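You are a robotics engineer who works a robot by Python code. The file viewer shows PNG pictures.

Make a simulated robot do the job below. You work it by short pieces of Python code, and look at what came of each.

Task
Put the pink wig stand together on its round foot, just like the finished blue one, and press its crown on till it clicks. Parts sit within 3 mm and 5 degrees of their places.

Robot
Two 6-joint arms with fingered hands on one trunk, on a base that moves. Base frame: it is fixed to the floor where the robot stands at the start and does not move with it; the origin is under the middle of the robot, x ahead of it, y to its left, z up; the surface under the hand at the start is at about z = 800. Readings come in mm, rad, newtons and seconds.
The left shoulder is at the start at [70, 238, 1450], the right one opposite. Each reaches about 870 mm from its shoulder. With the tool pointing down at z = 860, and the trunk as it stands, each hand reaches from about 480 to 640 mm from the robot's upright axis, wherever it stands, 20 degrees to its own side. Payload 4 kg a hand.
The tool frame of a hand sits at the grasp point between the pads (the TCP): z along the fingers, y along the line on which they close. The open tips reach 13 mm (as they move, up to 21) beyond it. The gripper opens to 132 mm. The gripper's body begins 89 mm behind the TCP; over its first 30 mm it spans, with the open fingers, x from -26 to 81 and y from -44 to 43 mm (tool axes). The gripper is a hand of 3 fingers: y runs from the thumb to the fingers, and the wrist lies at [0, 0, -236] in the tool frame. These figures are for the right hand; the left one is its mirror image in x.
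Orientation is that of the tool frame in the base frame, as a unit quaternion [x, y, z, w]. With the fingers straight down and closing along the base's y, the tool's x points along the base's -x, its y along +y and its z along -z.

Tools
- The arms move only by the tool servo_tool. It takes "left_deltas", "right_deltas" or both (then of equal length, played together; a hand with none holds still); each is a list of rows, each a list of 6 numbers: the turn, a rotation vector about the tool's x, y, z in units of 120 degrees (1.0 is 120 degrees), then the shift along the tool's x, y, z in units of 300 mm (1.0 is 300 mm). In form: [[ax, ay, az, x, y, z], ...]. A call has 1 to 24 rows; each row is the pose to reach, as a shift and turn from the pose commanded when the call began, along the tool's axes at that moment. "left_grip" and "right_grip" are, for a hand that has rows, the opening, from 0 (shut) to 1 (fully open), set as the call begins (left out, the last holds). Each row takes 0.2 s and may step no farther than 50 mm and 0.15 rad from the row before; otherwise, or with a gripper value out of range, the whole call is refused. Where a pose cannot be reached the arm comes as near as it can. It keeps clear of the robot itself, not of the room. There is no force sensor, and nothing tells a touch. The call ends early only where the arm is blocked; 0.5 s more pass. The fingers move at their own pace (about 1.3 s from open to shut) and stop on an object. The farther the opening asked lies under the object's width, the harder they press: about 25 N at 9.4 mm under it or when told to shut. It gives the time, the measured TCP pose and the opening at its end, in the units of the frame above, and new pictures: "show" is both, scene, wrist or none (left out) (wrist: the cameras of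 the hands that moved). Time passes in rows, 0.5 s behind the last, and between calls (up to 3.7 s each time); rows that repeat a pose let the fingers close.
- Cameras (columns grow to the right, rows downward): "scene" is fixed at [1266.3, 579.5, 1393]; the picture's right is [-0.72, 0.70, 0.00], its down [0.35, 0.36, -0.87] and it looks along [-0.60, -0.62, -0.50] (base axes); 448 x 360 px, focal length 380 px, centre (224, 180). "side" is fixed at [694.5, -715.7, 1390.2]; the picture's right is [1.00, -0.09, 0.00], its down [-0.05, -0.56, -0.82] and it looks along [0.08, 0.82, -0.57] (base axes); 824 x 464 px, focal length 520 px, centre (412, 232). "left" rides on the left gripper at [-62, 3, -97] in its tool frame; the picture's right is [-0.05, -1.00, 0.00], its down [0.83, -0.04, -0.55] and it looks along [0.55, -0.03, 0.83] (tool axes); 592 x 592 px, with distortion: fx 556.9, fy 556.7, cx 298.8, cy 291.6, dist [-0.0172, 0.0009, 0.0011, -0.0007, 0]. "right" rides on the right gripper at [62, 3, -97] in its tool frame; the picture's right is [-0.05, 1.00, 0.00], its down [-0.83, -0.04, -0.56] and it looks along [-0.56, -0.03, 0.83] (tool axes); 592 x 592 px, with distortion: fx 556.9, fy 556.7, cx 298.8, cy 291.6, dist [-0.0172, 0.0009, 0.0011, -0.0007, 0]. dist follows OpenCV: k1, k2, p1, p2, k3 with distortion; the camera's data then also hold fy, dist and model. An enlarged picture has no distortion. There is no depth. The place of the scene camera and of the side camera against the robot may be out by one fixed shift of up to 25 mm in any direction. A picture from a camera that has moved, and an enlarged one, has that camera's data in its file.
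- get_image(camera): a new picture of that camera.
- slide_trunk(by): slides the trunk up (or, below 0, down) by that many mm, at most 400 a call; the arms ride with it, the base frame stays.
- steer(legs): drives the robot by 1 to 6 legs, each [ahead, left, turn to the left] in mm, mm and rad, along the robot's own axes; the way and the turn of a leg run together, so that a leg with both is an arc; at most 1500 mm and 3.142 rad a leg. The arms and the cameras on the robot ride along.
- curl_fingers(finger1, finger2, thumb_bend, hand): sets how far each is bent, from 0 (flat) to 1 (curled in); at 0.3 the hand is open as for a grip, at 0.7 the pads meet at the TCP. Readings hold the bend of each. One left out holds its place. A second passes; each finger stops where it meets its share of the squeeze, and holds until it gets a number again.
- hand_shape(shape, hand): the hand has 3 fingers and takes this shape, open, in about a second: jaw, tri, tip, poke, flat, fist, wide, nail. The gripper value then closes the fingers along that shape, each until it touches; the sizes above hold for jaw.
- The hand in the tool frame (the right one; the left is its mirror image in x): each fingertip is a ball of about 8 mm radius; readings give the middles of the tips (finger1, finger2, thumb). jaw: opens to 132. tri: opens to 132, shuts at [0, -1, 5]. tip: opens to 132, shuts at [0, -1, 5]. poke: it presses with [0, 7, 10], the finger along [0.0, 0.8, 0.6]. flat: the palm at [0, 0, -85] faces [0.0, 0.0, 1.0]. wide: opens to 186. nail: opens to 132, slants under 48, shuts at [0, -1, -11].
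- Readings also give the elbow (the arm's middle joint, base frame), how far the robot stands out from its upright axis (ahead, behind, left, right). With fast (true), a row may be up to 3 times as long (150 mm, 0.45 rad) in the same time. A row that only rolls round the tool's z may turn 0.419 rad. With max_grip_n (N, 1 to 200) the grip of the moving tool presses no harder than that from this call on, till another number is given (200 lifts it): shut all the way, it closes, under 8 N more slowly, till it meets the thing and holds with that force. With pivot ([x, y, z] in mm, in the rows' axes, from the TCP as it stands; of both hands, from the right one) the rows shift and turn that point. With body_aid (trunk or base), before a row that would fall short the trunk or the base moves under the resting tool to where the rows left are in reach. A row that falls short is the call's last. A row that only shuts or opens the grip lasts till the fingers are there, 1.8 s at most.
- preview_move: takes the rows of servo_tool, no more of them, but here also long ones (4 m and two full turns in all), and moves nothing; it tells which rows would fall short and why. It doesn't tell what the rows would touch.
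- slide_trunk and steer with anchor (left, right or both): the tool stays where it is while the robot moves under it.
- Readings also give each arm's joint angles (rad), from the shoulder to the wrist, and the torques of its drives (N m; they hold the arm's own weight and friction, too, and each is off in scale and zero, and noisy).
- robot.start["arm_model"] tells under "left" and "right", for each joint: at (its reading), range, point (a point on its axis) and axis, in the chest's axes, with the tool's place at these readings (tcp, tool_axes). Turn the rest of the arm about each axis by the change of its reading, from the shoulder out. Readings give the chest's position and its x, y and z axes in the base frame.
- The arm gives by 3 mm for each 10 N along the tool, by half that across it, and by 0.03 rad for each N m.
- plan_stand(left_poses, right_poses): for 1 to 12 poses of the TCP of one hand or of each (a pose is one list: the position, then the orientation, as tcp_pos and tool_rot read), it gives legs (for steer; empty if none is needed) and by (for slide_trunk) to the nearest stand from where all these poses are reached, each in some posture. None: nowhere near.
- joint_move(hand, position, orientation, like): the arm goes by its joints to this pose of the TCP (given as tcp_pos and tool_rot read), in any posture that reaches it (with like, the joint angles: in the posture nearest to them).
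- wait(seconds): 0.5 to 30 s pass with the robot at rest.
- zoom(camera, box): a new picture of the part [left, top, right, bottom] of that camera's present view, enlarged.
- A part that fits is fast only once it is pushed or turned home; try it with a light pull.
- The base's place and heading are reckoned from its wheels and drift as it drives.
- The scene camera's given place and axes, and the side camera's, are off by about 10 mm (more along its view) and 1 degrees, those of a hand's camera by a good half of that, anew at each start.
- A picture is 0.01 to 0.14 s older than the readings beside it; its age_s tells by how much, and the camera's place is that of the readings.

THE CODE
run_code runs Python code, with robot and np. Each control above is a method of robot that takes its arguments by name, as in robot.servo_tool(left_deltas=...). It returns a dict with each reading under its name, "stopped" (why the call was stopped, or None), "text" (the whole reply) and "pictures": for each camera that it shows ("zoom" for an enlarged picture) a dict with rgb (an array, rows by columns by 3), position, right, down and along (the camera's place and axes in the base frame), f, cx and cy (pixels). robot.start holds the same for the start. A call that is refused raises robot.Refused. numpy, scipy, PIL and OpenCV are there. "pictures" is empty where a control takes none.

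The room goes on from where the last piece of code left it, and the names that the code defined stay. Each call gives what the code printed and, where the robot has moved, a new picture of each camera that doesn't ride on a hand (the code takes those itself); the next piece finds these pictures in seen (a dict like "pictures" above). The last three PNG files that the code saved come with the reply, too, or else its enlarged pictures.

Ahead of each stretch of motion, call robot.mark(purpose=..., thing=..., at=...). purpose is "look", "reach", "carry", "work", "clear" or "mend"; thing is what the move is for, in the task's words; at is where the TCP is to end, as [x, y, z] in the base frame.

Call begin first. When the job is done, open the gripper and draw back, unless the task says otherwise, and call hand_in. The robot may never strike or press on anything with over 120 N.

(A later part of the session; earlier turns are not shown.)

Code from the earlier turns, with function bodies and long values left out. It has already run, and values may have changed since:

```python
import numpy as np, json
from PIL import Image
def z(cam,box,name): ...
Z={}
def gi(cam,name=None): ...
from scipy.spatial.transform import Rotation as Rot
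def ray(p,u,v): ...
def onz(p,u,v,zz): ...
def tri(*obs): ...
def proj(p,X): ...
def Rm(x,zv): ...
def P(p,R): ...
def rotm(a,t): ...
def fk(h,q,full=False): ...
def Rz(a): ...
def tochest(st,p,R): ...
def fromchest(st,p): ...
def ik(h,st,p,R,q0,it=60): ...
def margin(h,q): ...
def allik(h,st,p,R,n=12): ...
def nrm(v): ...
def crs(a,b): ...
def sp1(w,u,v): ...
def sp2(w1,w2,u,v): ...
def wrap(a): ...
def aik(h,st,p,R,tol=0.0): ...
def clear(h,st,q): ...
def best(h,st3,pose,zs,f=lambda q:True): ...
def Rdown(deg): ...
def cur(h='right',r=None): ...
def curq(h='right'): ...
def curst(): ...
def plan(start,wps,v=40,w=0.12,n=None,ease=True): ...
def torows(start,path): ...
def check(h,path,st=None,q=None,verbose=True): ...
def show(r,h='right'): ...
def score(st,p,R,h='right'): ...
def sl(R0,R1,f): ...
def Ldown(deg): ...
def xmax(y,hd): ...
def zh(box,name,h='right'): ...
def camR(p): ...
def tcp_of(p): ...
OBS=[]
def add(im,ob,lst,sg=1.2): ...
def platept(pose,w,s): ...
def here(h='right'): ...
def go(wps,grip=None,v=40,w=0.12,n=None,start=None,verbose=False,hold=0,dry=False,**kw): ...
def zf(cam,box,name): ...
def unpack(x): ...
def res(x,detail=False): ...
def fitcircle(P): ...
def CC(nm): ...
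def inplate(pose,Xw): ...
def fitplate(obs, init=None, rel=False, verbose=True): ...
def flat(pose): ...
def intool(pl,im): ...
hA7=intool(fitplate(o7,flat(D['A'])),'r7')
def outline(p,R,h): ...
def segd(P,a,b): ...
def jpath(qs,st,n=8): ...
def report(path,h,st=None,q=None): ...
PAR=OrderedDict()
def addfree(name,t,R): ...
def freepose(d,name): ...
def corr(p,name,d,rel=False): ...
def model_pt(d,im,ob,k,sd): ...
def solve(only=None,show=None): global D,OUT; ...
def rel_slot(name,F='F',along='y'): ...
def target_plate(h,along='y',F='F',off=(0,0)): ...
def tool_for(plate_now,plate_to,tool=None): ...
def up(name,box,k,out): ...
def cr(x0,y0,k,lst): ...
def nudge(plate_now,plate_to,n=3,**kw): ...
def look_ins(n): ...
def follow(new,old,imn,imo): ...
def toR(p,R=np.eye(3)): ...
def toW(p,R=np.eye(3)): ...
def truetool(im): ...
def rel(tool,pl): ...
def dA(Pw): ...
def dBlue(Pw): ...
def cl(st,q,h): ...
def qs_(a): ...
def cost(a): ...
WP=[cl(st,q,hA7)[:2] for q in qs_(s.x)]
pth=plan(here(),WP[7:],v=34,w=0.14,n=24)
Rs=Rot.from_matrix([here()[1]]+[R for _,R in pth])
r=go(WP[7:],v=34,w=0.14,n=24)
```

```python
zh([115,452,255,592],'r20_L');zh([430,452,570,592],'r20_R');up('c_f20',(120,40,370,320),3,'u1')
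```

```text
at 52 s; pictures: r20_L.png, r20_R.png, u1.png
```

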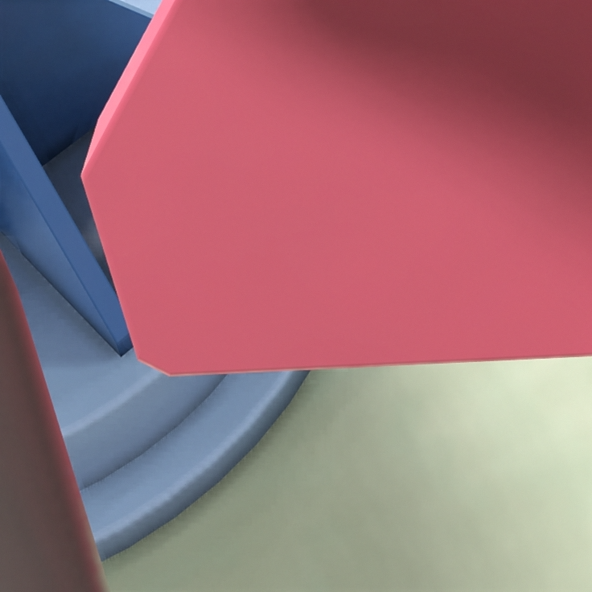

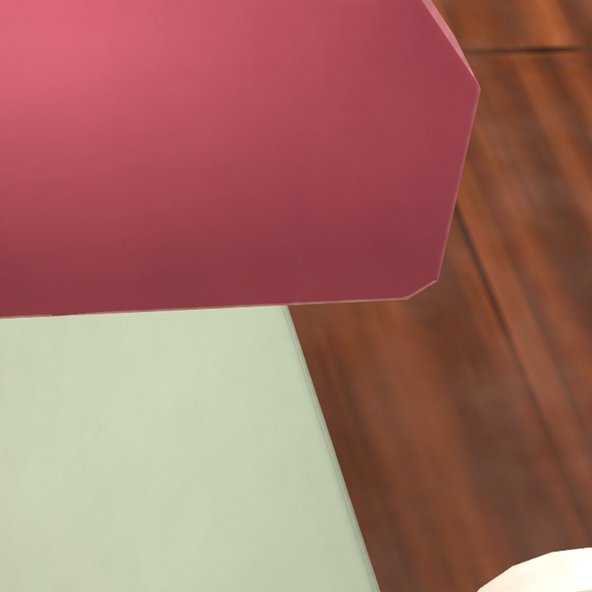

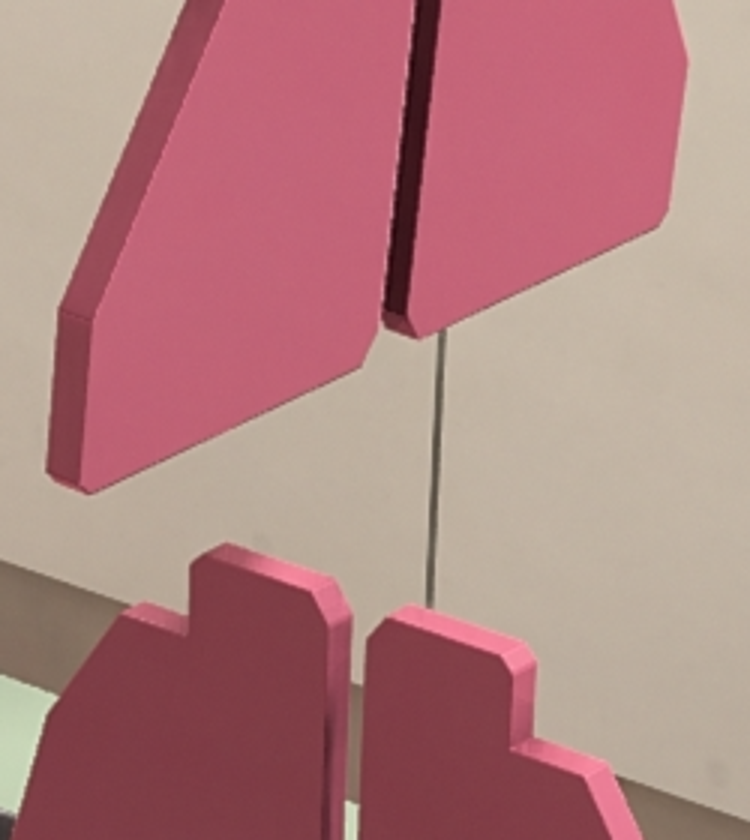

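```python
addfree('SA',*target_plate(-18));t,R=toW(*tcp_of(Z['r20']));addfree('H20',t+R@hA7[0],R@hA7[1])
add('r13','SA',[('b3',1,154,404),('b3',-1,486,391),('n1',1,243,242),('n2',1,238,198),('n1',-1,391,238),('n2',-1,394,192),('4',1,76,53),('4',-1,552,35)],1.0)
add('r13','F',[('x+',-1,318,548),('x-',-1,336,548)],1.0)
add('s_f14','SA',[('t2',1,389,49),('t2*',1,397,49)],1.0)
add('c_f20','SA',cr(120,40,3,[('t2*',-1,203,556),('t1*',-1,190,568),('t2',-1,227,543),('t3*',-1,311,592),('t4*',-1,328,627),('t3',-1,335,577),('t4*',1,366,637),('t3*',1,387,617),('t3',1,411,604),('t2*',1,502,656),('t2',1,526,642),('t1*',1,513,679),('t0*',1,510,749),('9*',1,585,777),('9',1,610,762),('t0*',-1,187,636),('9*',-1,122,614)]),0.8)
add('c_f20A','SA',[('sh*',-1,62,143),('sh*',1,346,256),('sh',1,354,251),('sh2*',1,314,243)],1.2)
add('r20_C','SA',[('t2',1,275,227),('t3',-1,280,264),('t2',-1,292,447),('t2*',-1,350,445),('9',-1,298,577),('9*',-1,358,575)],2.5)
add('c_f20','H20',cr(120,40,3,[('b3',-1,59,309),('b3*',-1,93,318),('b2',-1,46,472),('b2*',-1,80,484),('b*',-1,90,495),('b0*',-1,361,367),('b00*',-1,378,333),('b00',1,382,318),('b00*',1,407,322),('b0*',1,419,339),('b*',1,660,226),('b2*',1,668,210),('b3*',1,688,61)]),0.8)
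add('c_f20top','H20',[('sc*',1,223,202),('5*',-1,104,150),('5',-1,93,148),('4*',-1,120,263),('4',-1,107,259)],1.5)
add('r20_C','H20',[('b0',1,215,343),('b00',1,253,305),('b00',-1,330,301),('b0',-1,372,336)],2)
add('r20_L','H20',[('b3',1,81,176),('b2',1,137,359),('b',1,171,376)],2);add('r20_R','H20',[('b3',-1,480,89),('b2',-1,439,280),('b',-1,407,298)],2)
add('r20','H20',[('4',1,14,66)],1.5)
solve(show=['F','hand','scene','side','odo2','SA','H20','T','pn_r20'])
def infoot(name,pts,F='F'):
    t,R=freepose(D,name) if isinstance(name,str) else name;x,y,yaw,_,_=D[F];Q=Rz(yaw/1000)
    return [(Q.T@(t+R@np.array([w,s,D['T'][0]/2])-[x,y,D['F'][3]])).round(2) for w,s in pts]
print('A',infoot('SA',[(0,0),(0,150),(0,301),(60,150),(-60,150)]));print('B',infoot('H20',[(0,0),(0,150),(0,301),(60,0),(-60,0)]));print(OUT)
```

```text
off ('s_p_bot', 'B', 'n1', -1) [ 0.65 -4.08]
   off ('r1', 'A', '9', -1) [0.43 3.26]
   off ('r1', 'A', '9', 1) [-3.   -2.23]
   off ('r2_pA', 'A', 'b2', -1) [ 0.01 -2.92]
   off ('r4', 'A', 'n1', 1) [0.18 3.09]
   off ('s_f4', 'T', (np.float64(-11.6), np.float64(39.5), np.float64(4.6)), 0) [1.11 8.31]
   off ('r13', 'SA', 'b3', -1) [1.74 3.78]
   off ('r13', 'SA', '4', 1) [ 5.05 -1.37]
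   off ('r13', 'SA', '4', -1) [-4.86 -0.2 ]
   off ('c_f20', 'SA', 't2*', -1) [ 2.25 -0.92]
   off ('c_f20', 'SA', 't2', -1) [ 3.22 -0.94]
   off ('c_f20', 'SA', 't3', -1) [3.1  0.32]
   off ('c_f20', 'SA', '9*', -1) [ 2.31 -0.73]
   off ('r20_C', 'SA', 't2', 1) [ 9.58 -3.34]
   off ('r20_C', 'SA', 't3', -1) [ 12.26 263.03]
   off ('r20_C', 'SA', 't2', -1) [  5.92 302.74]
   off ('r20_C', 'SA', 't2*', -1) [ 17.96 306.26]
   off ('r20_C', 'SA', '9', -1) [  3.08 436.48]
   off ('r20_C', 'SA', '9*', -1) [ 14.71 440.41]
   off ('c_f20', 'H20', 'b3', -1) [-2.56  0.17]
   off ('c_f20', 'H20', 'b2', -1) [-2.65 -0.35]
   off ('c_f20', 'H20', 'b0*', -1) [-4.36  1.12]
   off ('c_f20', 'H20', 'b00*', -1) [-4.2   0.31]
   off ('c_f20', 'H20', 'b00', 1) [-8.49 -3.26]
   off ('c_f20', 'H20', 'b00*', 1) [-4.89 -0.32]
   off ('c_f20', 'H20', 'b0*', 1) [-5.36  1.59]
   off ('c_f20', 'H20', 'b*', 1) [-7.99  1.22]
   off ('c_f20', 'H20', 'b2*', 1) [-7.06  0.2 ]
   off ('c_f20', 'H20', 'b3*', 1) [-7.05  0.7 ]
   off ('c_f20top', 'H20', '4*', -1) [ 0.16 -5.63]
   off ('c_f20top', 'H20', '4', -1) [ 0.67 -4.62]
   off ('r20_R', 'H20', 'b', -1) [-5.76 -2.21]
rms 10.67
side [ -1.02  -6.27  17.31 -10.05   3.65  -0.21] +- [1.28 1.15 1.75 1.22 1.44 1.22]
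scene [ 5.07 -0.58 -9.23 11.64 -6.36 10.48] +- [1.85 1.55 2.11 1.52 1.84 1.33]
hand [ -8.26   0.45 -11.55  -3.    -2.17  -5.45] +- [0.36 0.35 0.57 1.27 1.28 1.45]
F [774.17 179.26  60.61 827.24  60.25] +- [0.46 0.46 1.67 0.37 0.13]
T [5.31] +- [0.1]
odo2 [-0.33 -0.39  3.79] +- [0.77 1.55 1.81]
SA [769.25 178.34 809.29  -0.72   6.36 -14.66] +- [0.83 0.59 0.57 2.19 3.25 6.05]
H20 [ 771.39  170.84 1139.33    2.88  -26.55   29.15] +- [0.77 0.7  0.8  5.2  3.03 8.33]
pn_r20 [ -1.24  -0.25   1.57 -12.21 -10.72  13.8 ] +- [1.34 0.72 0.96 5.41 4.96 8.7 ]
A [array([ -2.31,  -0.65, -17.97]), array([ -1.35,  -0.61, 132.03]), array([ -0.38,  -0.57, 283.03]), array([ -0.43,  59.38, 132.01]), array([ -2.26, -60.6 , 132.05])]
B [array([ -3.38,  -5.58, 311.92]), array([ -6.25,   4.32, 461.56]), array([ -9.15,  14.28, 612.2 ]), array([-63.33,  -7.76, 310.91]), array([ 56.58,  -3.41, 312.93])]
{'b': array([57.79,  0.  ]), 'b2': array([59.85,  2.04]), 'b3': array([59.79, 21.95]), 'n1': array([21.99, 84.91]), 'n2': array([21.97, 99.71]), '4': array([ 57.94, 139.63]), '5': array([ 70.81, 175.08]), '6': array([ 72.85, 204.5 ]), 'sh': array([ 68.79, 234.42]), 'sh2': array([ 54.97, 234.59]), '7': array([ 54.85, 245.07]), '8': array([ 48.25, 268.48]), '9': array([ 35.7 , 287.54]), 't0': array([ 25.1 , 287.51]), 't1': array([ 25.02, 297.07]), 't2': array([ 22.71, 299.54]), 'se': array([  2.74, 149.69]), 't3': array([  5.53, 299.48]), 't4': array([  2.83, 295.85]), 'sc': array([  0.  , 149.69]), 'b0': array([ 5.78, -0.2 ]), 'b00': array([2.82, 3.67])}
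at 52 s; pictures: none, as the robot has not moved
```

```python
OBS[:]=[o for o in OBS if not(o[0]=='r20_C' and o[1]=='SA') and not(o[0]=='r13' and o[2]=='4')]
add('r20_C','SA',[('9',1,275,227),('t2',1,280,264),('t3',1,292,447),('t3*',1,350,445),('t3',-1,298,577),('t3*',-1,358,575)],2.5)
PAR['pn_r20'][:]=0
solve(show=['F','hand','scene','side','odo2','SA','H20','T','pn_r20'])
print('A',infoot('SA',[(0,0),(0,150),(0,300),(60,150),(-60,150)]));print('B',infoot('H20',[(0,0),(0,150),(0,300),(60,0),(-60,0)]))
```

```text
off ('s_p_bot', 'B', 'n1', -1) [ 0.6  -4.12]
   off ('r1', 'A', '9', -1) [0.58 2.98]
   off ('r1', 'A', '9', 1) [-3.   -1.91]
   off ('r2_pA', 'A', 'b2', -1) [-0.1  -3.04]
   off ('r4', 'A', 'n1', 1) [0.07 3.23]
   off ('s_f4', 'T', (np.float64(-11.6), np.float64(39.5), np.float64(4.6)), 0) [1.09 8.11]
   off ('c_f20', 'H20', 'b00', 1) [-3.3  -3.49]
   off ('c_f20top', 'H20', '4*', -1) [ 0.12 -6.55]
   off ('c_f20top', 'H20', '4', -1) [ 1.36 -5.41]
rms 0.81
side [-1.53 -5.89 18.12 -9.88  4.17  0.38] +- [1.22 1.12 1.55 1.19 1.37 1.19]
scene [ 4.61  0.26 -8.92 12.4  -5.82 10.88] +- [1.62 1.41 1.77 1.38 1.62 1.19]
hand [ -8.18   0.48 -11.28  -2.18  -2.01  -4.2 ] +- [0.35 0.34 0.55 1.22 1.18 1.34]
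F [774.25 179.18  59.52 827.03  60.22] +- [0.42 0.43 1.61 0.37 0.11]
T [5.06] +- [0.08]
odo2 [-0.38  0.47  2.88] +- [0.72 1.35 1.58]
SA [770.26 178.31 808.93   1.01   4.46  -0.45] +- [0.72 0.55 0.55 1.89 2.85 3.6 ]
H20 [ 771.71  173.44 1139.76    4.27  -21.78    9.14] +- [0.66 0.6  0.67 2.6  1.87 2.38]
pn_r20 [-0.77  0.32  0.58 -0.2  -0.03 -0.07] +- [0.86 0.64 0.67 1.41 1.37 1.4 ]
A [array([ -1.51,  -0.63, -18.12]), array([ -0.85,  -0.83, 131.88]), array([ -0.2 ,  -1.02, 281.88]), array([ -0.85,  59.17, 131.96]), array([ -0.85, -60.83, 131.81])]
B [array([ -2.92,  -3.05, 312.57]), array([ -4.91,   6.62, 462.24]), array([ -6.9 ,  16.28, 611.92]), array([-62.91,  -4.09, 311.84]), array([ 57.07,  -2.01, 313.3 ])]
at 52 s; pictures: none, as the robot has not moved
```

```python
def nudge(name,plate_to,n=3,im=None,**kw):
    st=here();tw=toW(*st);tg=toR(*tool_for(freepose(D,name),plate_to,tw));print('delta',tg[0]-st[0],1000*Rot.from_matrix(tg[1]@st[1].T).as_rotvec());return go([tg],n=n,start=st,**kw)
robot.mark(purpose='work',thing='second pink plate into the first and the foot',at=[774,172,897])
r=nudge('H20',target_plate(286,'x',off=(-0.3,-0.9)),n=4)
def strip(n,names):
    a=Image.new('RGB',(592*len(names),592))
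    for i,nm in enumerate(names): a.paste(Image.fromarray(np.asarray(Z[nm]['rgb']).astype(np.uint8)),(592*i,0))
    a.save(n+'.png')
def look_x(n,cb=[215,100,305,172]):
    Z['r%d'%n]=gi('right','r%d'%n);zf('scene',cb,'c_f%d'%n);zf('scene',[225,0,325,80],'c_f%dtop'%n)
    zh([115,452,255,592],'r%d_L'%n);zh([430,452,570,592],'r%d_R'%n);zh([270,452,410,592],'r%d_C'%n)
    strip('u3',['r%d_L'%n,'r%d_C'%n,'r%d_R'%n])
if r: look_x(21);up('c_f21',(120,80,370,360),3,'u1');up('c_f21top',(0,0,448,360),2,'u2')
```

```text
delta [  3.94  -3.45 -26.68] [ 63.78  16.35 -16.93]
4 rows; margin 0.17; every row is in reach
t 53.0 stopped None right [ 777.9  173.7 1201.5] [-0.475, -0.491, -0.501, 0.531] gap 43.3 q [ 0.34  1.33  0.    1.29  2.73 -0.99  0.28] base [5.5, 18.8, 0.915] chest [12.9, 15.4, 1177.2]
cam tcp [ 778.67  170.8  1201.1 ] err [ 1.4  -0.59 -1.48] rot err mrad [-1.77 -0.9   2.17]
at 53 s; pictures: scene, side, u3.png, u1.png, u2.png
```

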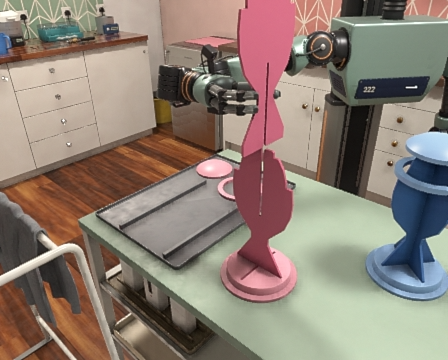

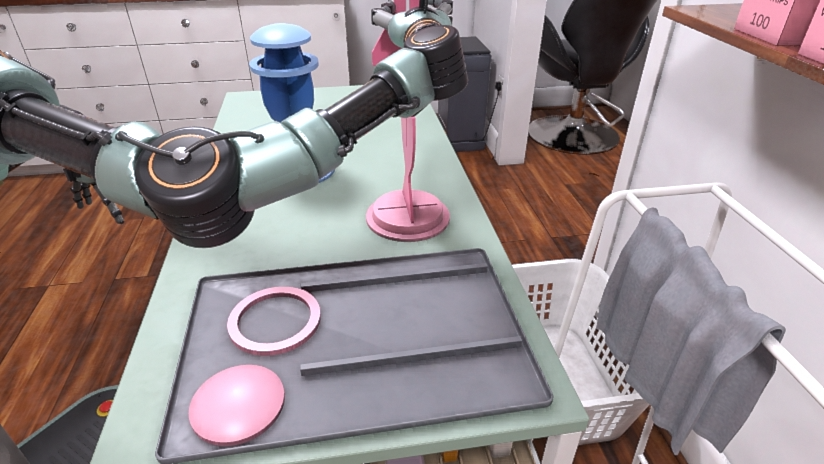

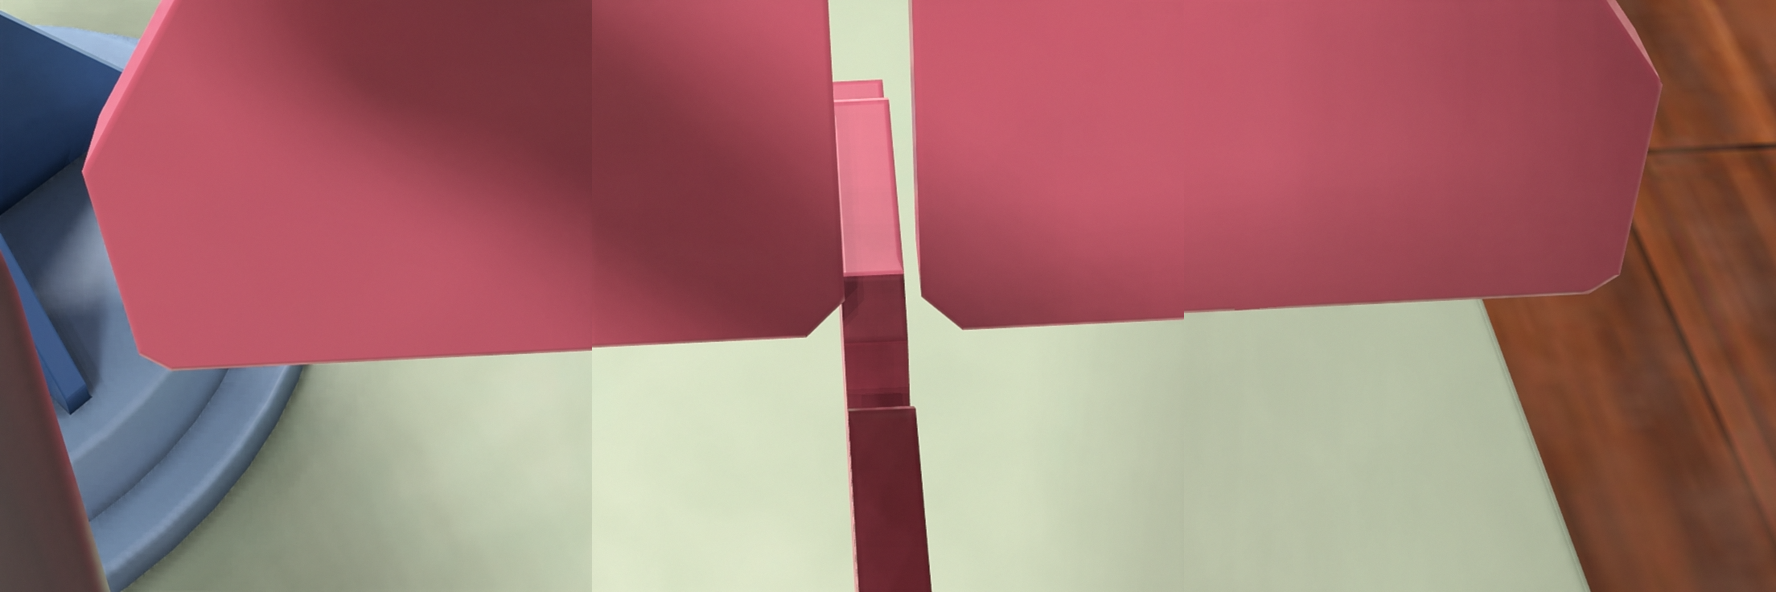

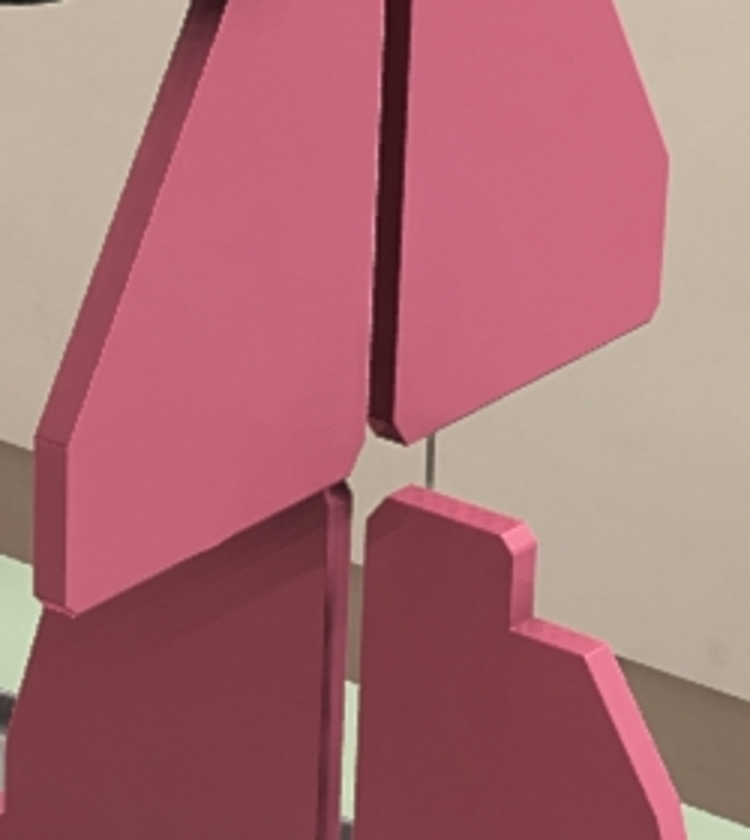

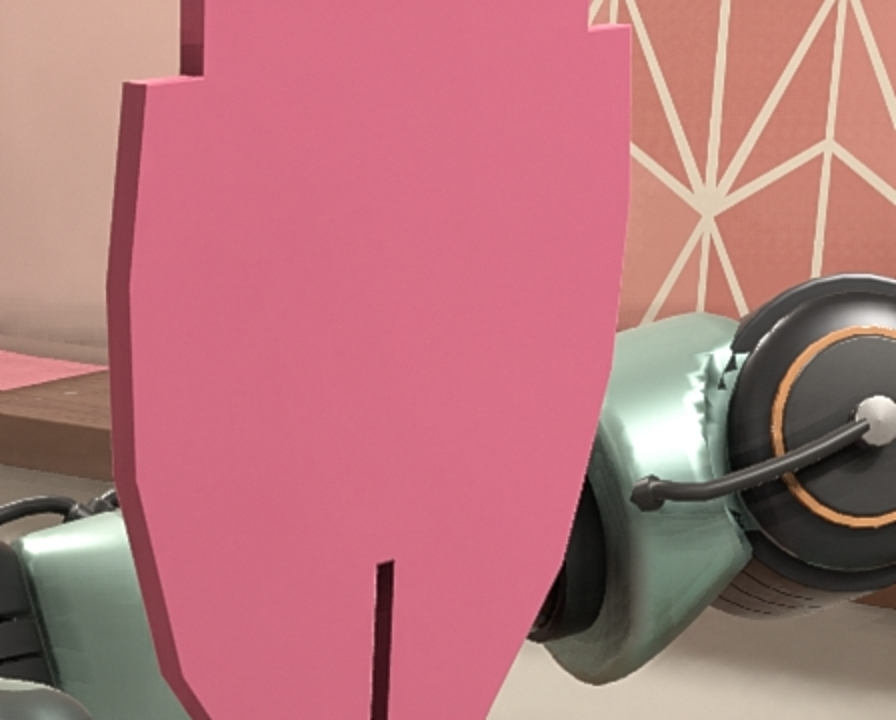

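```python
follow('H21','H20','r21','r20')
add('c_f21','H21',cr(120,80,3,[('b3',-1,35,438),('b3*',-1,68,446),('b2',-1,33,597),('b2*',-1,67,609),('b*',-1,77,618),('b0*',-1,348,477),('b00*',-1,366,437),('b00*',1,393,428),('b0*',1,406,445),('b*',1,651,320),('b2*',1,659,304),('b3*',1,669,154)]),0.8)
add('c_f21top','H21',cr(0,0,2,[('sc*',1,386,562),('sh',-1,123,82),('sh*',-1,146,85),('sh2*',-1,203,76),('sh*',1,630,28),('6',-1,106,288),('6*',-1,129,292),('5*',-1,135,480)]),1.2)
add('r21_C','H21',[('b0',1,215,337),('b00',1,252,299),('b00',-1,330,296),('b0',-1,371,330)],2)
add('r21_L','H21',[('b3',1,82,171),('b2',1,138,353),('b',1,172,370)],2);add('r21_R','H21',[('b3',-1,478,85),('b2',-1,436,275),('b',-1,405,293)],2)
add('r21_C','SA',[('9*',1,290,80),('t2*',1,297,99),('t3',1,252,273),('t3*',1,311,272),('t3',-1,257,409),('t3*',-1,323,407)],2.5)
OBS[:]=[o for o in OBS if not(o[0]=='c_f20' and o[2]=='b00')and not(o[0]=='c_f20top' and o[2][0]=='4')]
solve(show=['odo2','SA','H21','pn_r21'])
print('A',infoot('SA',[(0,0),(0,150),(0,300),(60,150),(-60,150)]));print('B',infoot('H21',[(0,0),(0,150),(0,300),(60,0),(-60,0)]))
t,R=here();st=curst()
for zc in (1177,1130,1080):
    print('trunk',zc)
    for dz in range(0,-311,-44):
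        s_,q=score((*st[:3],zc),t+[0,0,dz],R)
        print('  ',dz,round(s_,2),q,None if q is None else fromchest((*st[:3],zc),fk('right',q,True)[2][[2,4]]).round().tolist())
```

```text
off ('s_p_bot', 'B', 'n1', -1) [ 0.52 -4.15]
   off ('r1', 'A', '9', -1) [0.64 2.99]
   off ('r1', 'A', '9', 1) [-2.95 -1.99]
   off ('r2_pA', 'A', 'b2', -1) [-0.04 -2.98]
   off ('r4', 'A', 'n1', 1) [0.01 3.27]
   off ('s_f4', 'T', (np.float64(-11.6), np.float64(39.5), np.float64(4.6)), 0) [1.1  8.17]
rms 0.76
odo2 [-0.66  0.31  3.55] +- [0.65 1.29 1.51]
SA [770.19 178.23 808.86   0.11   5.92  -0.65] +- [0.72 0.53 0.52 1.74 2.77 3.28]
H21 [ 775.18  176.36 1111.4     3.06    1.37    1.25] +- [0.6  0.55 0.53 2.1  1.93 2.33]
pn_r21 [-0.71  0.69  0.25  0.59  0.54  0.38] +- [0.62 0.58 0.48 1.54 1.48 1.4 ]
A [array([ -1.53,  -0.56, -18.24]), array([ -0.64,  -0.63, 131.75]), array([  0.24,  -0.7 , 281.75]), array([ -0.64,  59.37, 131.78]), array([ -0.64, -60.63, 131.73])]
B [array([  0.83,  -0.23, 284.31]), array([  0.87,  -0.43, 434.31]), array([  0.9 ,  -0.63, 584.31]), array([-59.17,  -0.44, 284.32]), array([ 60.83,  -0.01, 284.29])]
trunk 1177
   0 0.2 [ 0.39  1.3   1.24  2.67 -1.04  0.3 ] [[518.0, -210.0, 1109.0], [789.0, -65.0, 1185.0]]
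   -44 0.11 [ 0.28  1.28  1.23  2.75 -1.03  0.17] [[513.0, -214.0, 1098.0], [789.0, -65.0, 1141.0]]
   -88 0.1 [ 0.23  1.22  1.2   2.76 -1.04  0.08] [[509.0, -211.0, 1079.0], [789.0, -65.0, 1097.0]]
   -132 0.14 [ 0.22  1.15  1.15  2.73 -1.08  0.02] [[504.0, -202.0, 1056.0], [789.0, -65.0, 1053.0]]
   -176 0.19 [ 0.23  1.06  1.07  2.67 -1.13 -0.04] [[498.0, -189.0, 1032.0], [789.0, -65.0, 1009.0]]
   -220 0.26 [ 0.27  0.97  0.96  2.6  -1.21 -0.11] [[494.0, -170.0, 1012.0], [789.0, -65.0, 965.0]]
   -264 0.34 [ 0.34  0.88  0.8   2.53 -1.3  -0.19] [[492.0, -145.0, 996.0], [789.0, -65.0, 921.0]]
   -308 -0.06 [ 0.47  0.8   0.54  2.42 -1.43 -0.3 ] [[497.0, -108.0, 992.0], [789.0, -65.0, 877.0]]
trunk 1130
   0 0.29 [ 0.57  1.26  1.22  2.49 -1.09  0.47] [[526.0, -194.0, 1065.0], [789.0, -65.0, 1185.0]]
   -44 0.2 [ 0.4   1.3   1.24  2.66 -1.04  0.31] [[519.0, -210.0, 1062.0], [789.0, -65.0, 1141.0]]
   -88 0.11 [ 0.28  1.28  1.23  2.75 -1.03  0.18] [[513.0, -214.0, 1052.0], [789.0, -65.0, 1097.0]]
   -132 0.1 [ 0.23  1.23  1.21  2.76 -1.04  0.09] [[509.0, -212.0, 1033.0], [789.0, -65.0, 1053.0]]
   -176 0.13 [ 0.22  1.15  1.15  2.73 -1.08  0.02] [[504.0, -203.0, 1010.0], [789.0, -65.0, 1009.0]]
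   -220 0.19 [ 0.23  1.07  1.08  2.67 -1.13 -0.04] [[499.0, -190.0, 987.0], [789.0, -65.0, 965.0]]
   -264 0.25 [ 0.27  0.98  0.97  2.61 -1.2  -0.11] [[494.0, -171.0, 966.0], [789.0, -65.0, 921.0]]
   -308 -0.06 [ 0.33  0.89  0.81  2.53 -1.29 -0.18] [[492.0, -147.0, 950.0], [789.0, -65.0, 877.0]]
trunk 1080
   0 0.37 [ 0.81  1.18  1.18  2.26 -1.19  0.65] [[538.0, -165.0, 1020.0], [789.0, -65.0, 1185.0]]
   -44 0.3 [ 0.6   1.25  1.22  2.47 -1.1   0.49] [[528.0, -192.0, 1015.0], [789.0, -65.0, 1141.0]]
   -88 0.22 [ 0.42  1.29  1.24  2.64 -1.04  0.33] [[519.0, -208.0, 1013.0], [789.0, -65.0, 1097.0]]
   -132 0.12 [ 0.3   1.29  1.24  2.74 -1.03  0.2 ] [[514.0, -214.0, 1004.0], [789.0, -65.0, 1053.0]]
   -176 0.1 [ 0.24  1.24  1.21  2.76 -1.04  0.1 ] [[510.0, -212.0, 986.0], [789.0, -65.0, 1009.0]]
   -220 0.13 [ 0.22  1.16  1.16  2.74 -1.07  0.03] [[505.0, -204.0, 963.0], [789.0, -65.0, 965.0]]
   -264 0.18 [ 0.23  1.08  1.09  2.68 -1.12 -0.03] [[499.0, -192.0, 940.0], [789.0, -65.0, 921.0]]
   -308 -0.06 [ 0.26  0.99  0.98  2.62 -1.19 -0.1 ] [[495.0, -174.0, 919.0], [789.0, -65.0, 877.0]]
at 53 s; pictures: none, as the robot has not moved
```

```python
st=here();tw=toW(*st)
w1=toR(*tool_for(freepose(D,'H21'),target_plate(280,'x',off=(0.1,-0.6)),tw));w2=toR(*tool_for(freepose(D,'H21'),target_plate(139,'x',off=(0.0,-0.4)),tw))
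r=go([w1,w2],v=11,start=st)
if r: print(r['right_joint torques'],r['right_fingertips']);look_x(22,[215,135,315,215]);up('c_f22',(0,0,448,360),2,'u1');zf('scene',[215,60,315,140],'c_f22top');up('c_f22top',(0,0,448,360),2,'u2')
```

```text
15 rows; margin 0.08; every row is in reach
t 56.3 stopped None right [ 776.4  171.9 1058.1] [-0.478, -0.49, -0.503, 0.528] gap 43.3 q [ 0.14  1.17  0.    1.21  2.79 -1.02 -0.03] base [5.5, 18.8, 0.915] chest [12.9, 15.3, 1177.2]
cam tcp [ 776.06  170.66 1057.6 ] err [-1.74 -0.03  1.8 ] rot err mrad [ 1.26  1.46 -4.99]
[9.92, 15.92, -0.2, 3.96, 1.17, -0.12, -0.11] [[12.3, 27.5, 4.8], [-11.7, 29.6, 5.1], [0.6, -30.2, 3.8]]
at 56 s; pictures: scene, side, u1.png, c_f22top.png, u2.png
```

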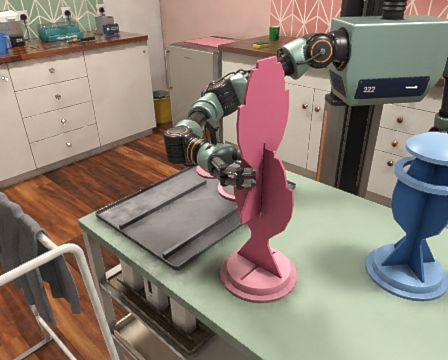

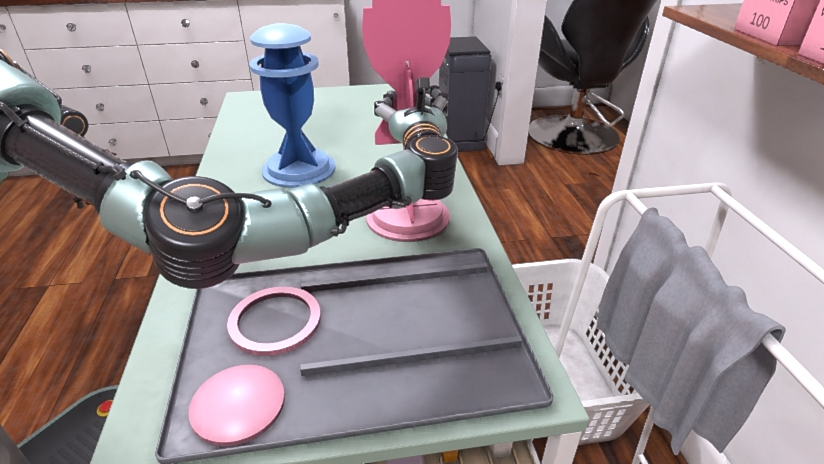

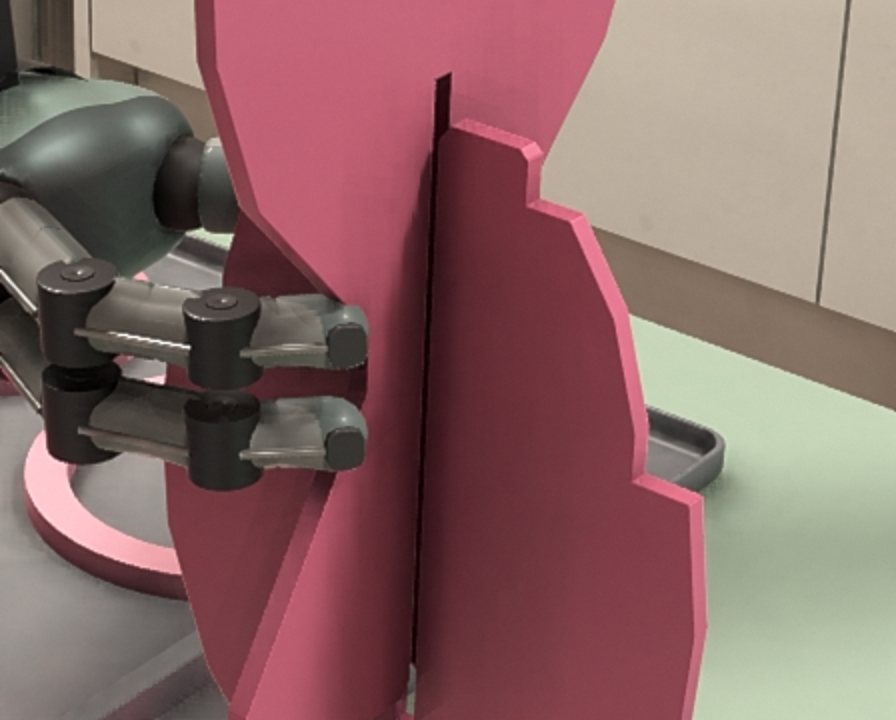

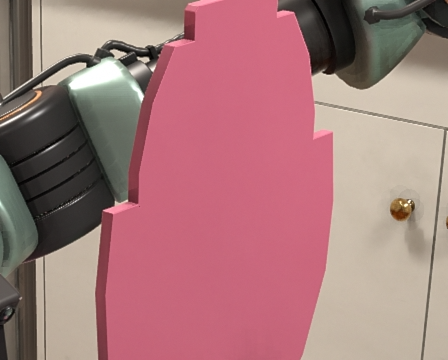

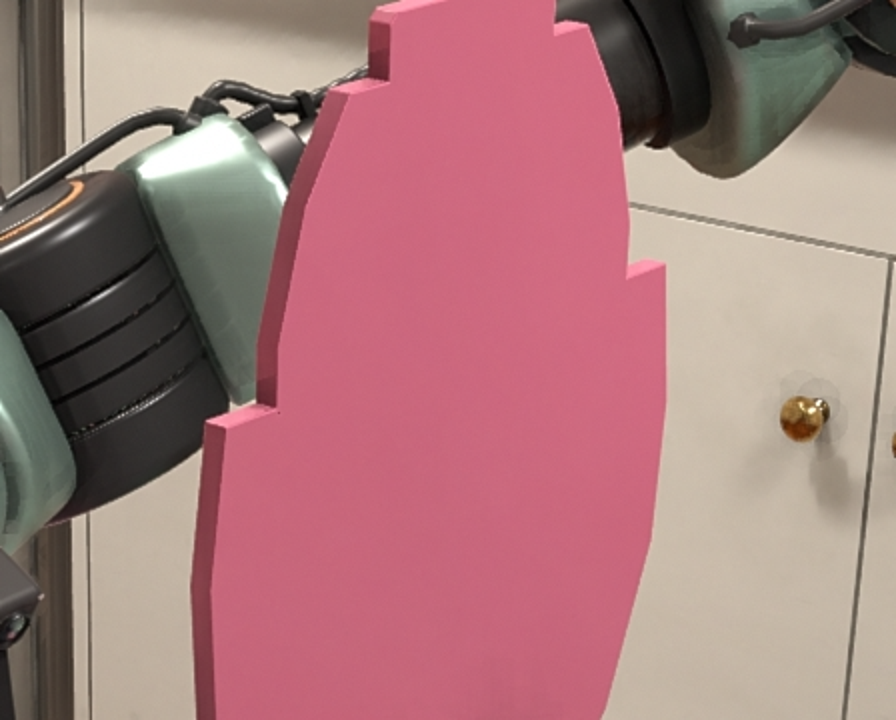

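```python
strip('u3',['r22_L','r22_C','r22_R']);strip('u2',['r22']);zf('side',[350,50,488,155],'s_f22')
```

```text
at 56 s; pictures: u3.png, u2.png, s_f22.png
```

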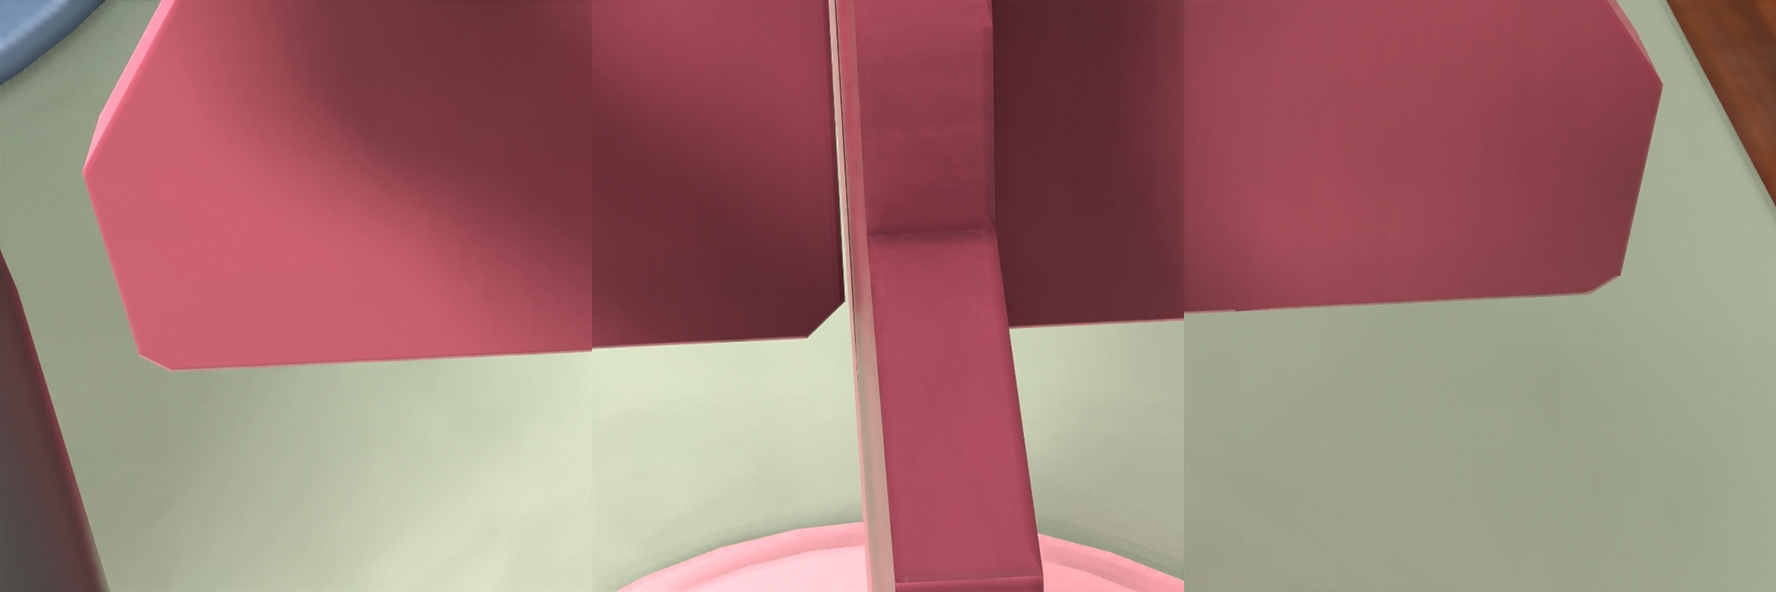

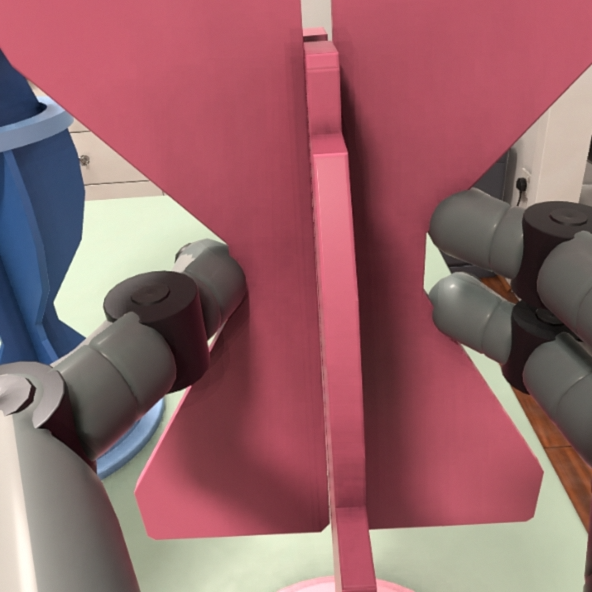

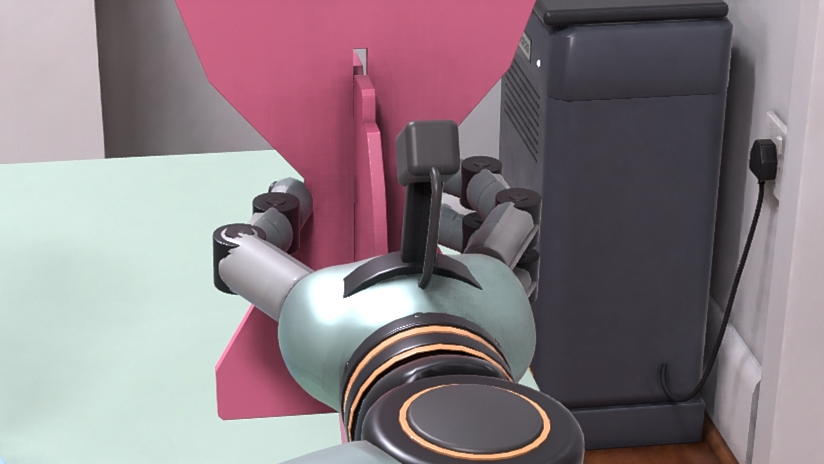

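```python
st=here();r=go([(st[0]+[0.4,0,-20],st[1])],n=5,start=st)
if r: print(r['right_joint torques'],r['right_fingertips']);look_x(23,[215,135,315,215]);up('c_f23',(0,0,448,360),2,'u1');strip('u2',['r23']);strip('u3',['r23_L','r23_C','r23_R'])
```

```text
5 rows; margin 0.11; every row is in reach
t 57.5 stopped None right [ 775.7  172.6 1037.7] [-0.478, -0.489, -0.503, 0.529] gap 43.3 q [ 0.16  1.12  0.    1.17  2.75 -1.05 -0.05] base [5.5, 18.8, 0.915] chest [12.9, 15.4, 1177.2]
cam tcp [ 776.07  172.9  1037.41] err [-0.38  2.24 -0.19] rot err mrad [-0.84 -0.89  1.33]
[10.96, 14.74, -0.26, 3.94, 1.1, -0.26, -0.08] [[12.3, 27.5, 4.8], [-11.7, 29.6, 5.1], [0.6, -30.2, 3.8]]
at 58 s; pictures: scene, side, u1.png, u2.png, u3.png
```

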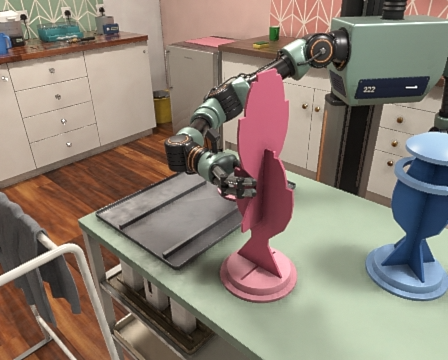

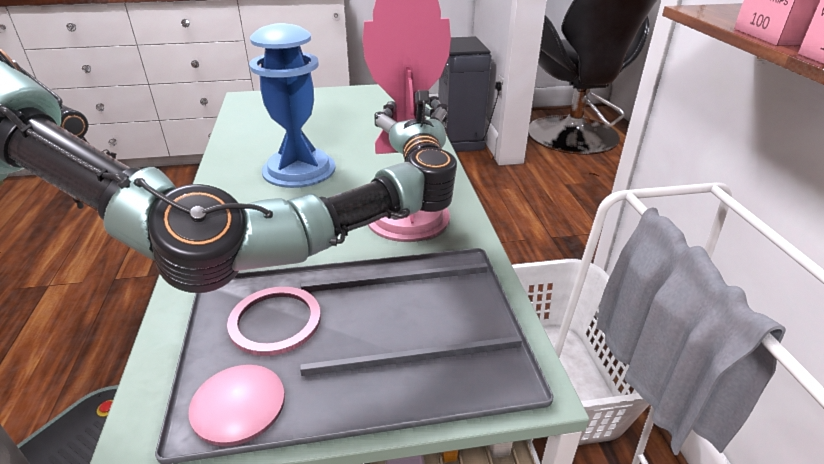

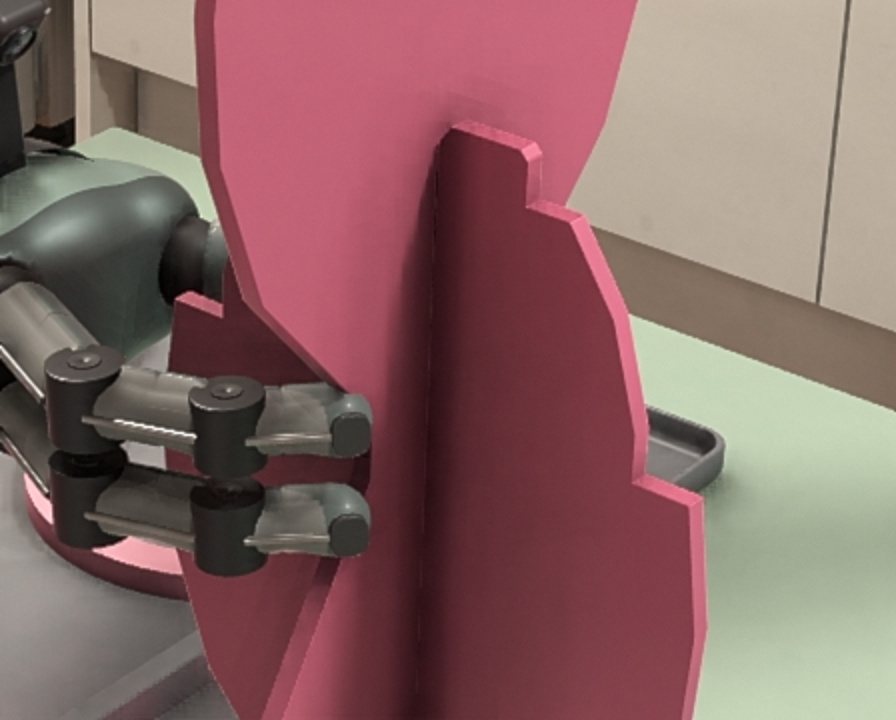

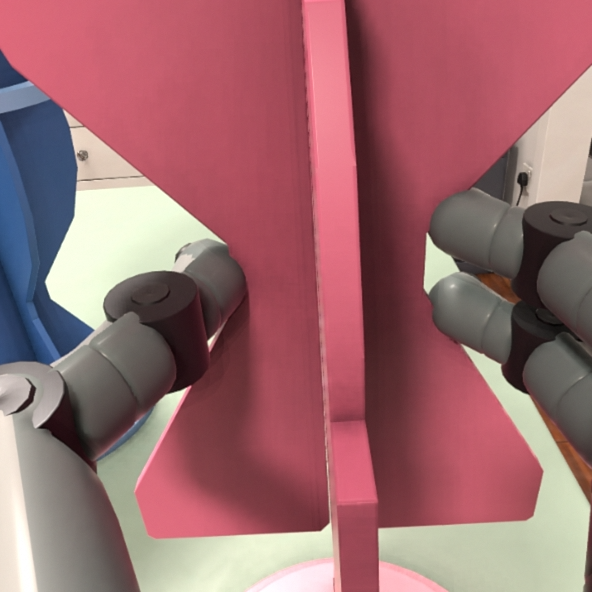

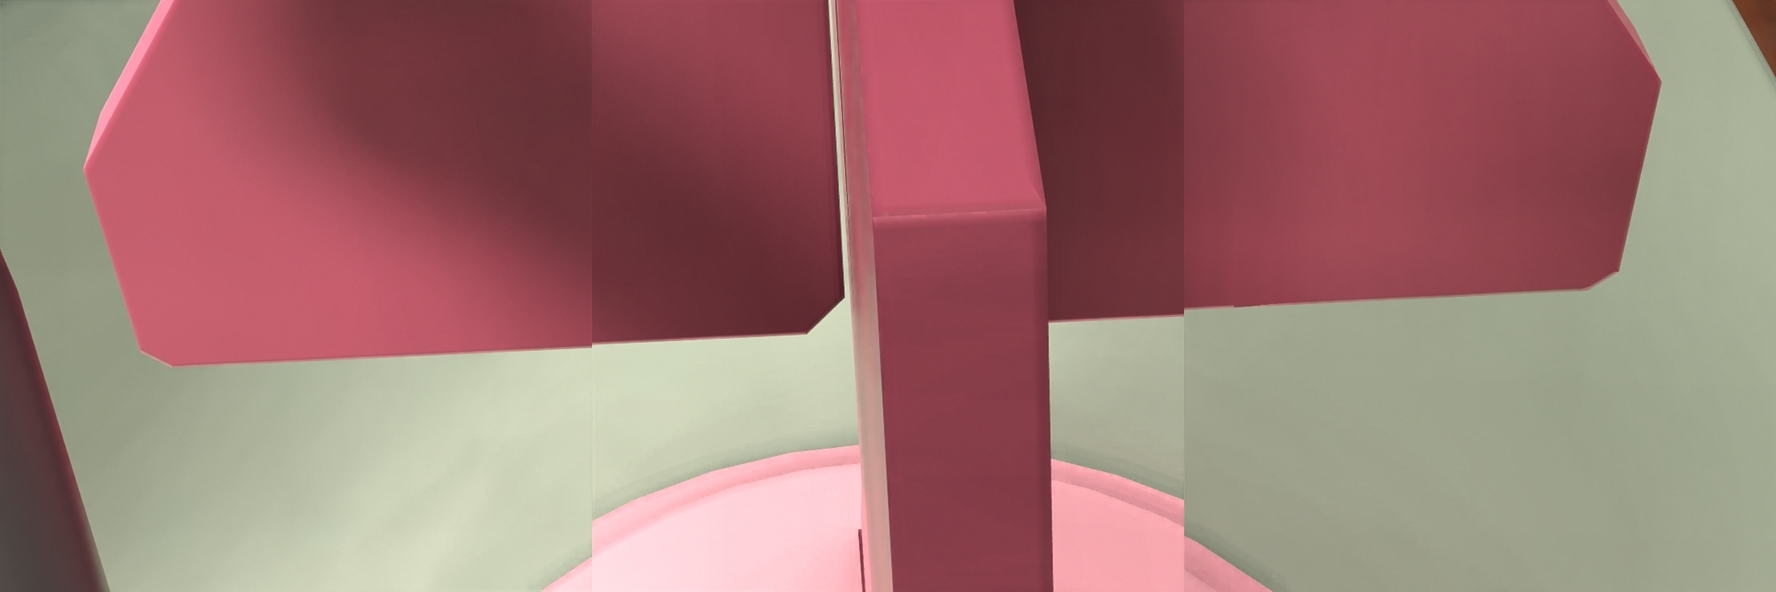

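```python
st=here();r=go([(st[0]+[0.2,-0.4,-115],st[1])],v=10,start=st)
def look_y(n):
    Z['r%d'%n]=gi('right','r%d'%n);zf('scene',[215,225,305,297],'c_f%d'%n);zf('side',[340,165,478,243],'s_f%d'%n)
    zh([115,452,255,592],'r%d_L'%n);zh([430,452,570,592],'r%d_R'%n);zh([270,452,410,592],'r%d_C'%n)
    up('s_f%d'%n,(0,0,824,464),1,'u1');up('c_f%d'%n,(100,110,350,320),4,'u2');strip('u3',['r%d_L'%n,'r%d_C'%n,'r%d_R'%n])
if r: print(r['right_joint torques'],r['right_fingertips']);look_y(24)
```

```text
13 rows; margin 0.16; every row is in reach
t 61.3 stopped None right [777.9 171.8 922.3] [-0.478, -0.488, -0.503, 0.529] gap 43.2 q [ 0.3   0.87  0.    0.83  2.54 -1.26 -0.21] base [5.5, 18.8, 0.915] chest [12.8, 15.7, 1177.2]
cam tcp [777.48 170.43 922.86] err [ 1.21 -2.07  0.45] rot err mrad [-1.51  0.61 -1.39]
[12.19, 14.08, -0.24, 4.82, 1.28, -0.36, -0.14] [[12.3, 27.5, 4.8], [-11.7, 29.6, 5.1], [0.6, -30.2, 3.8]]
at 61 s; pictures: scene, side, u1.png, u2.png, u3.png
```

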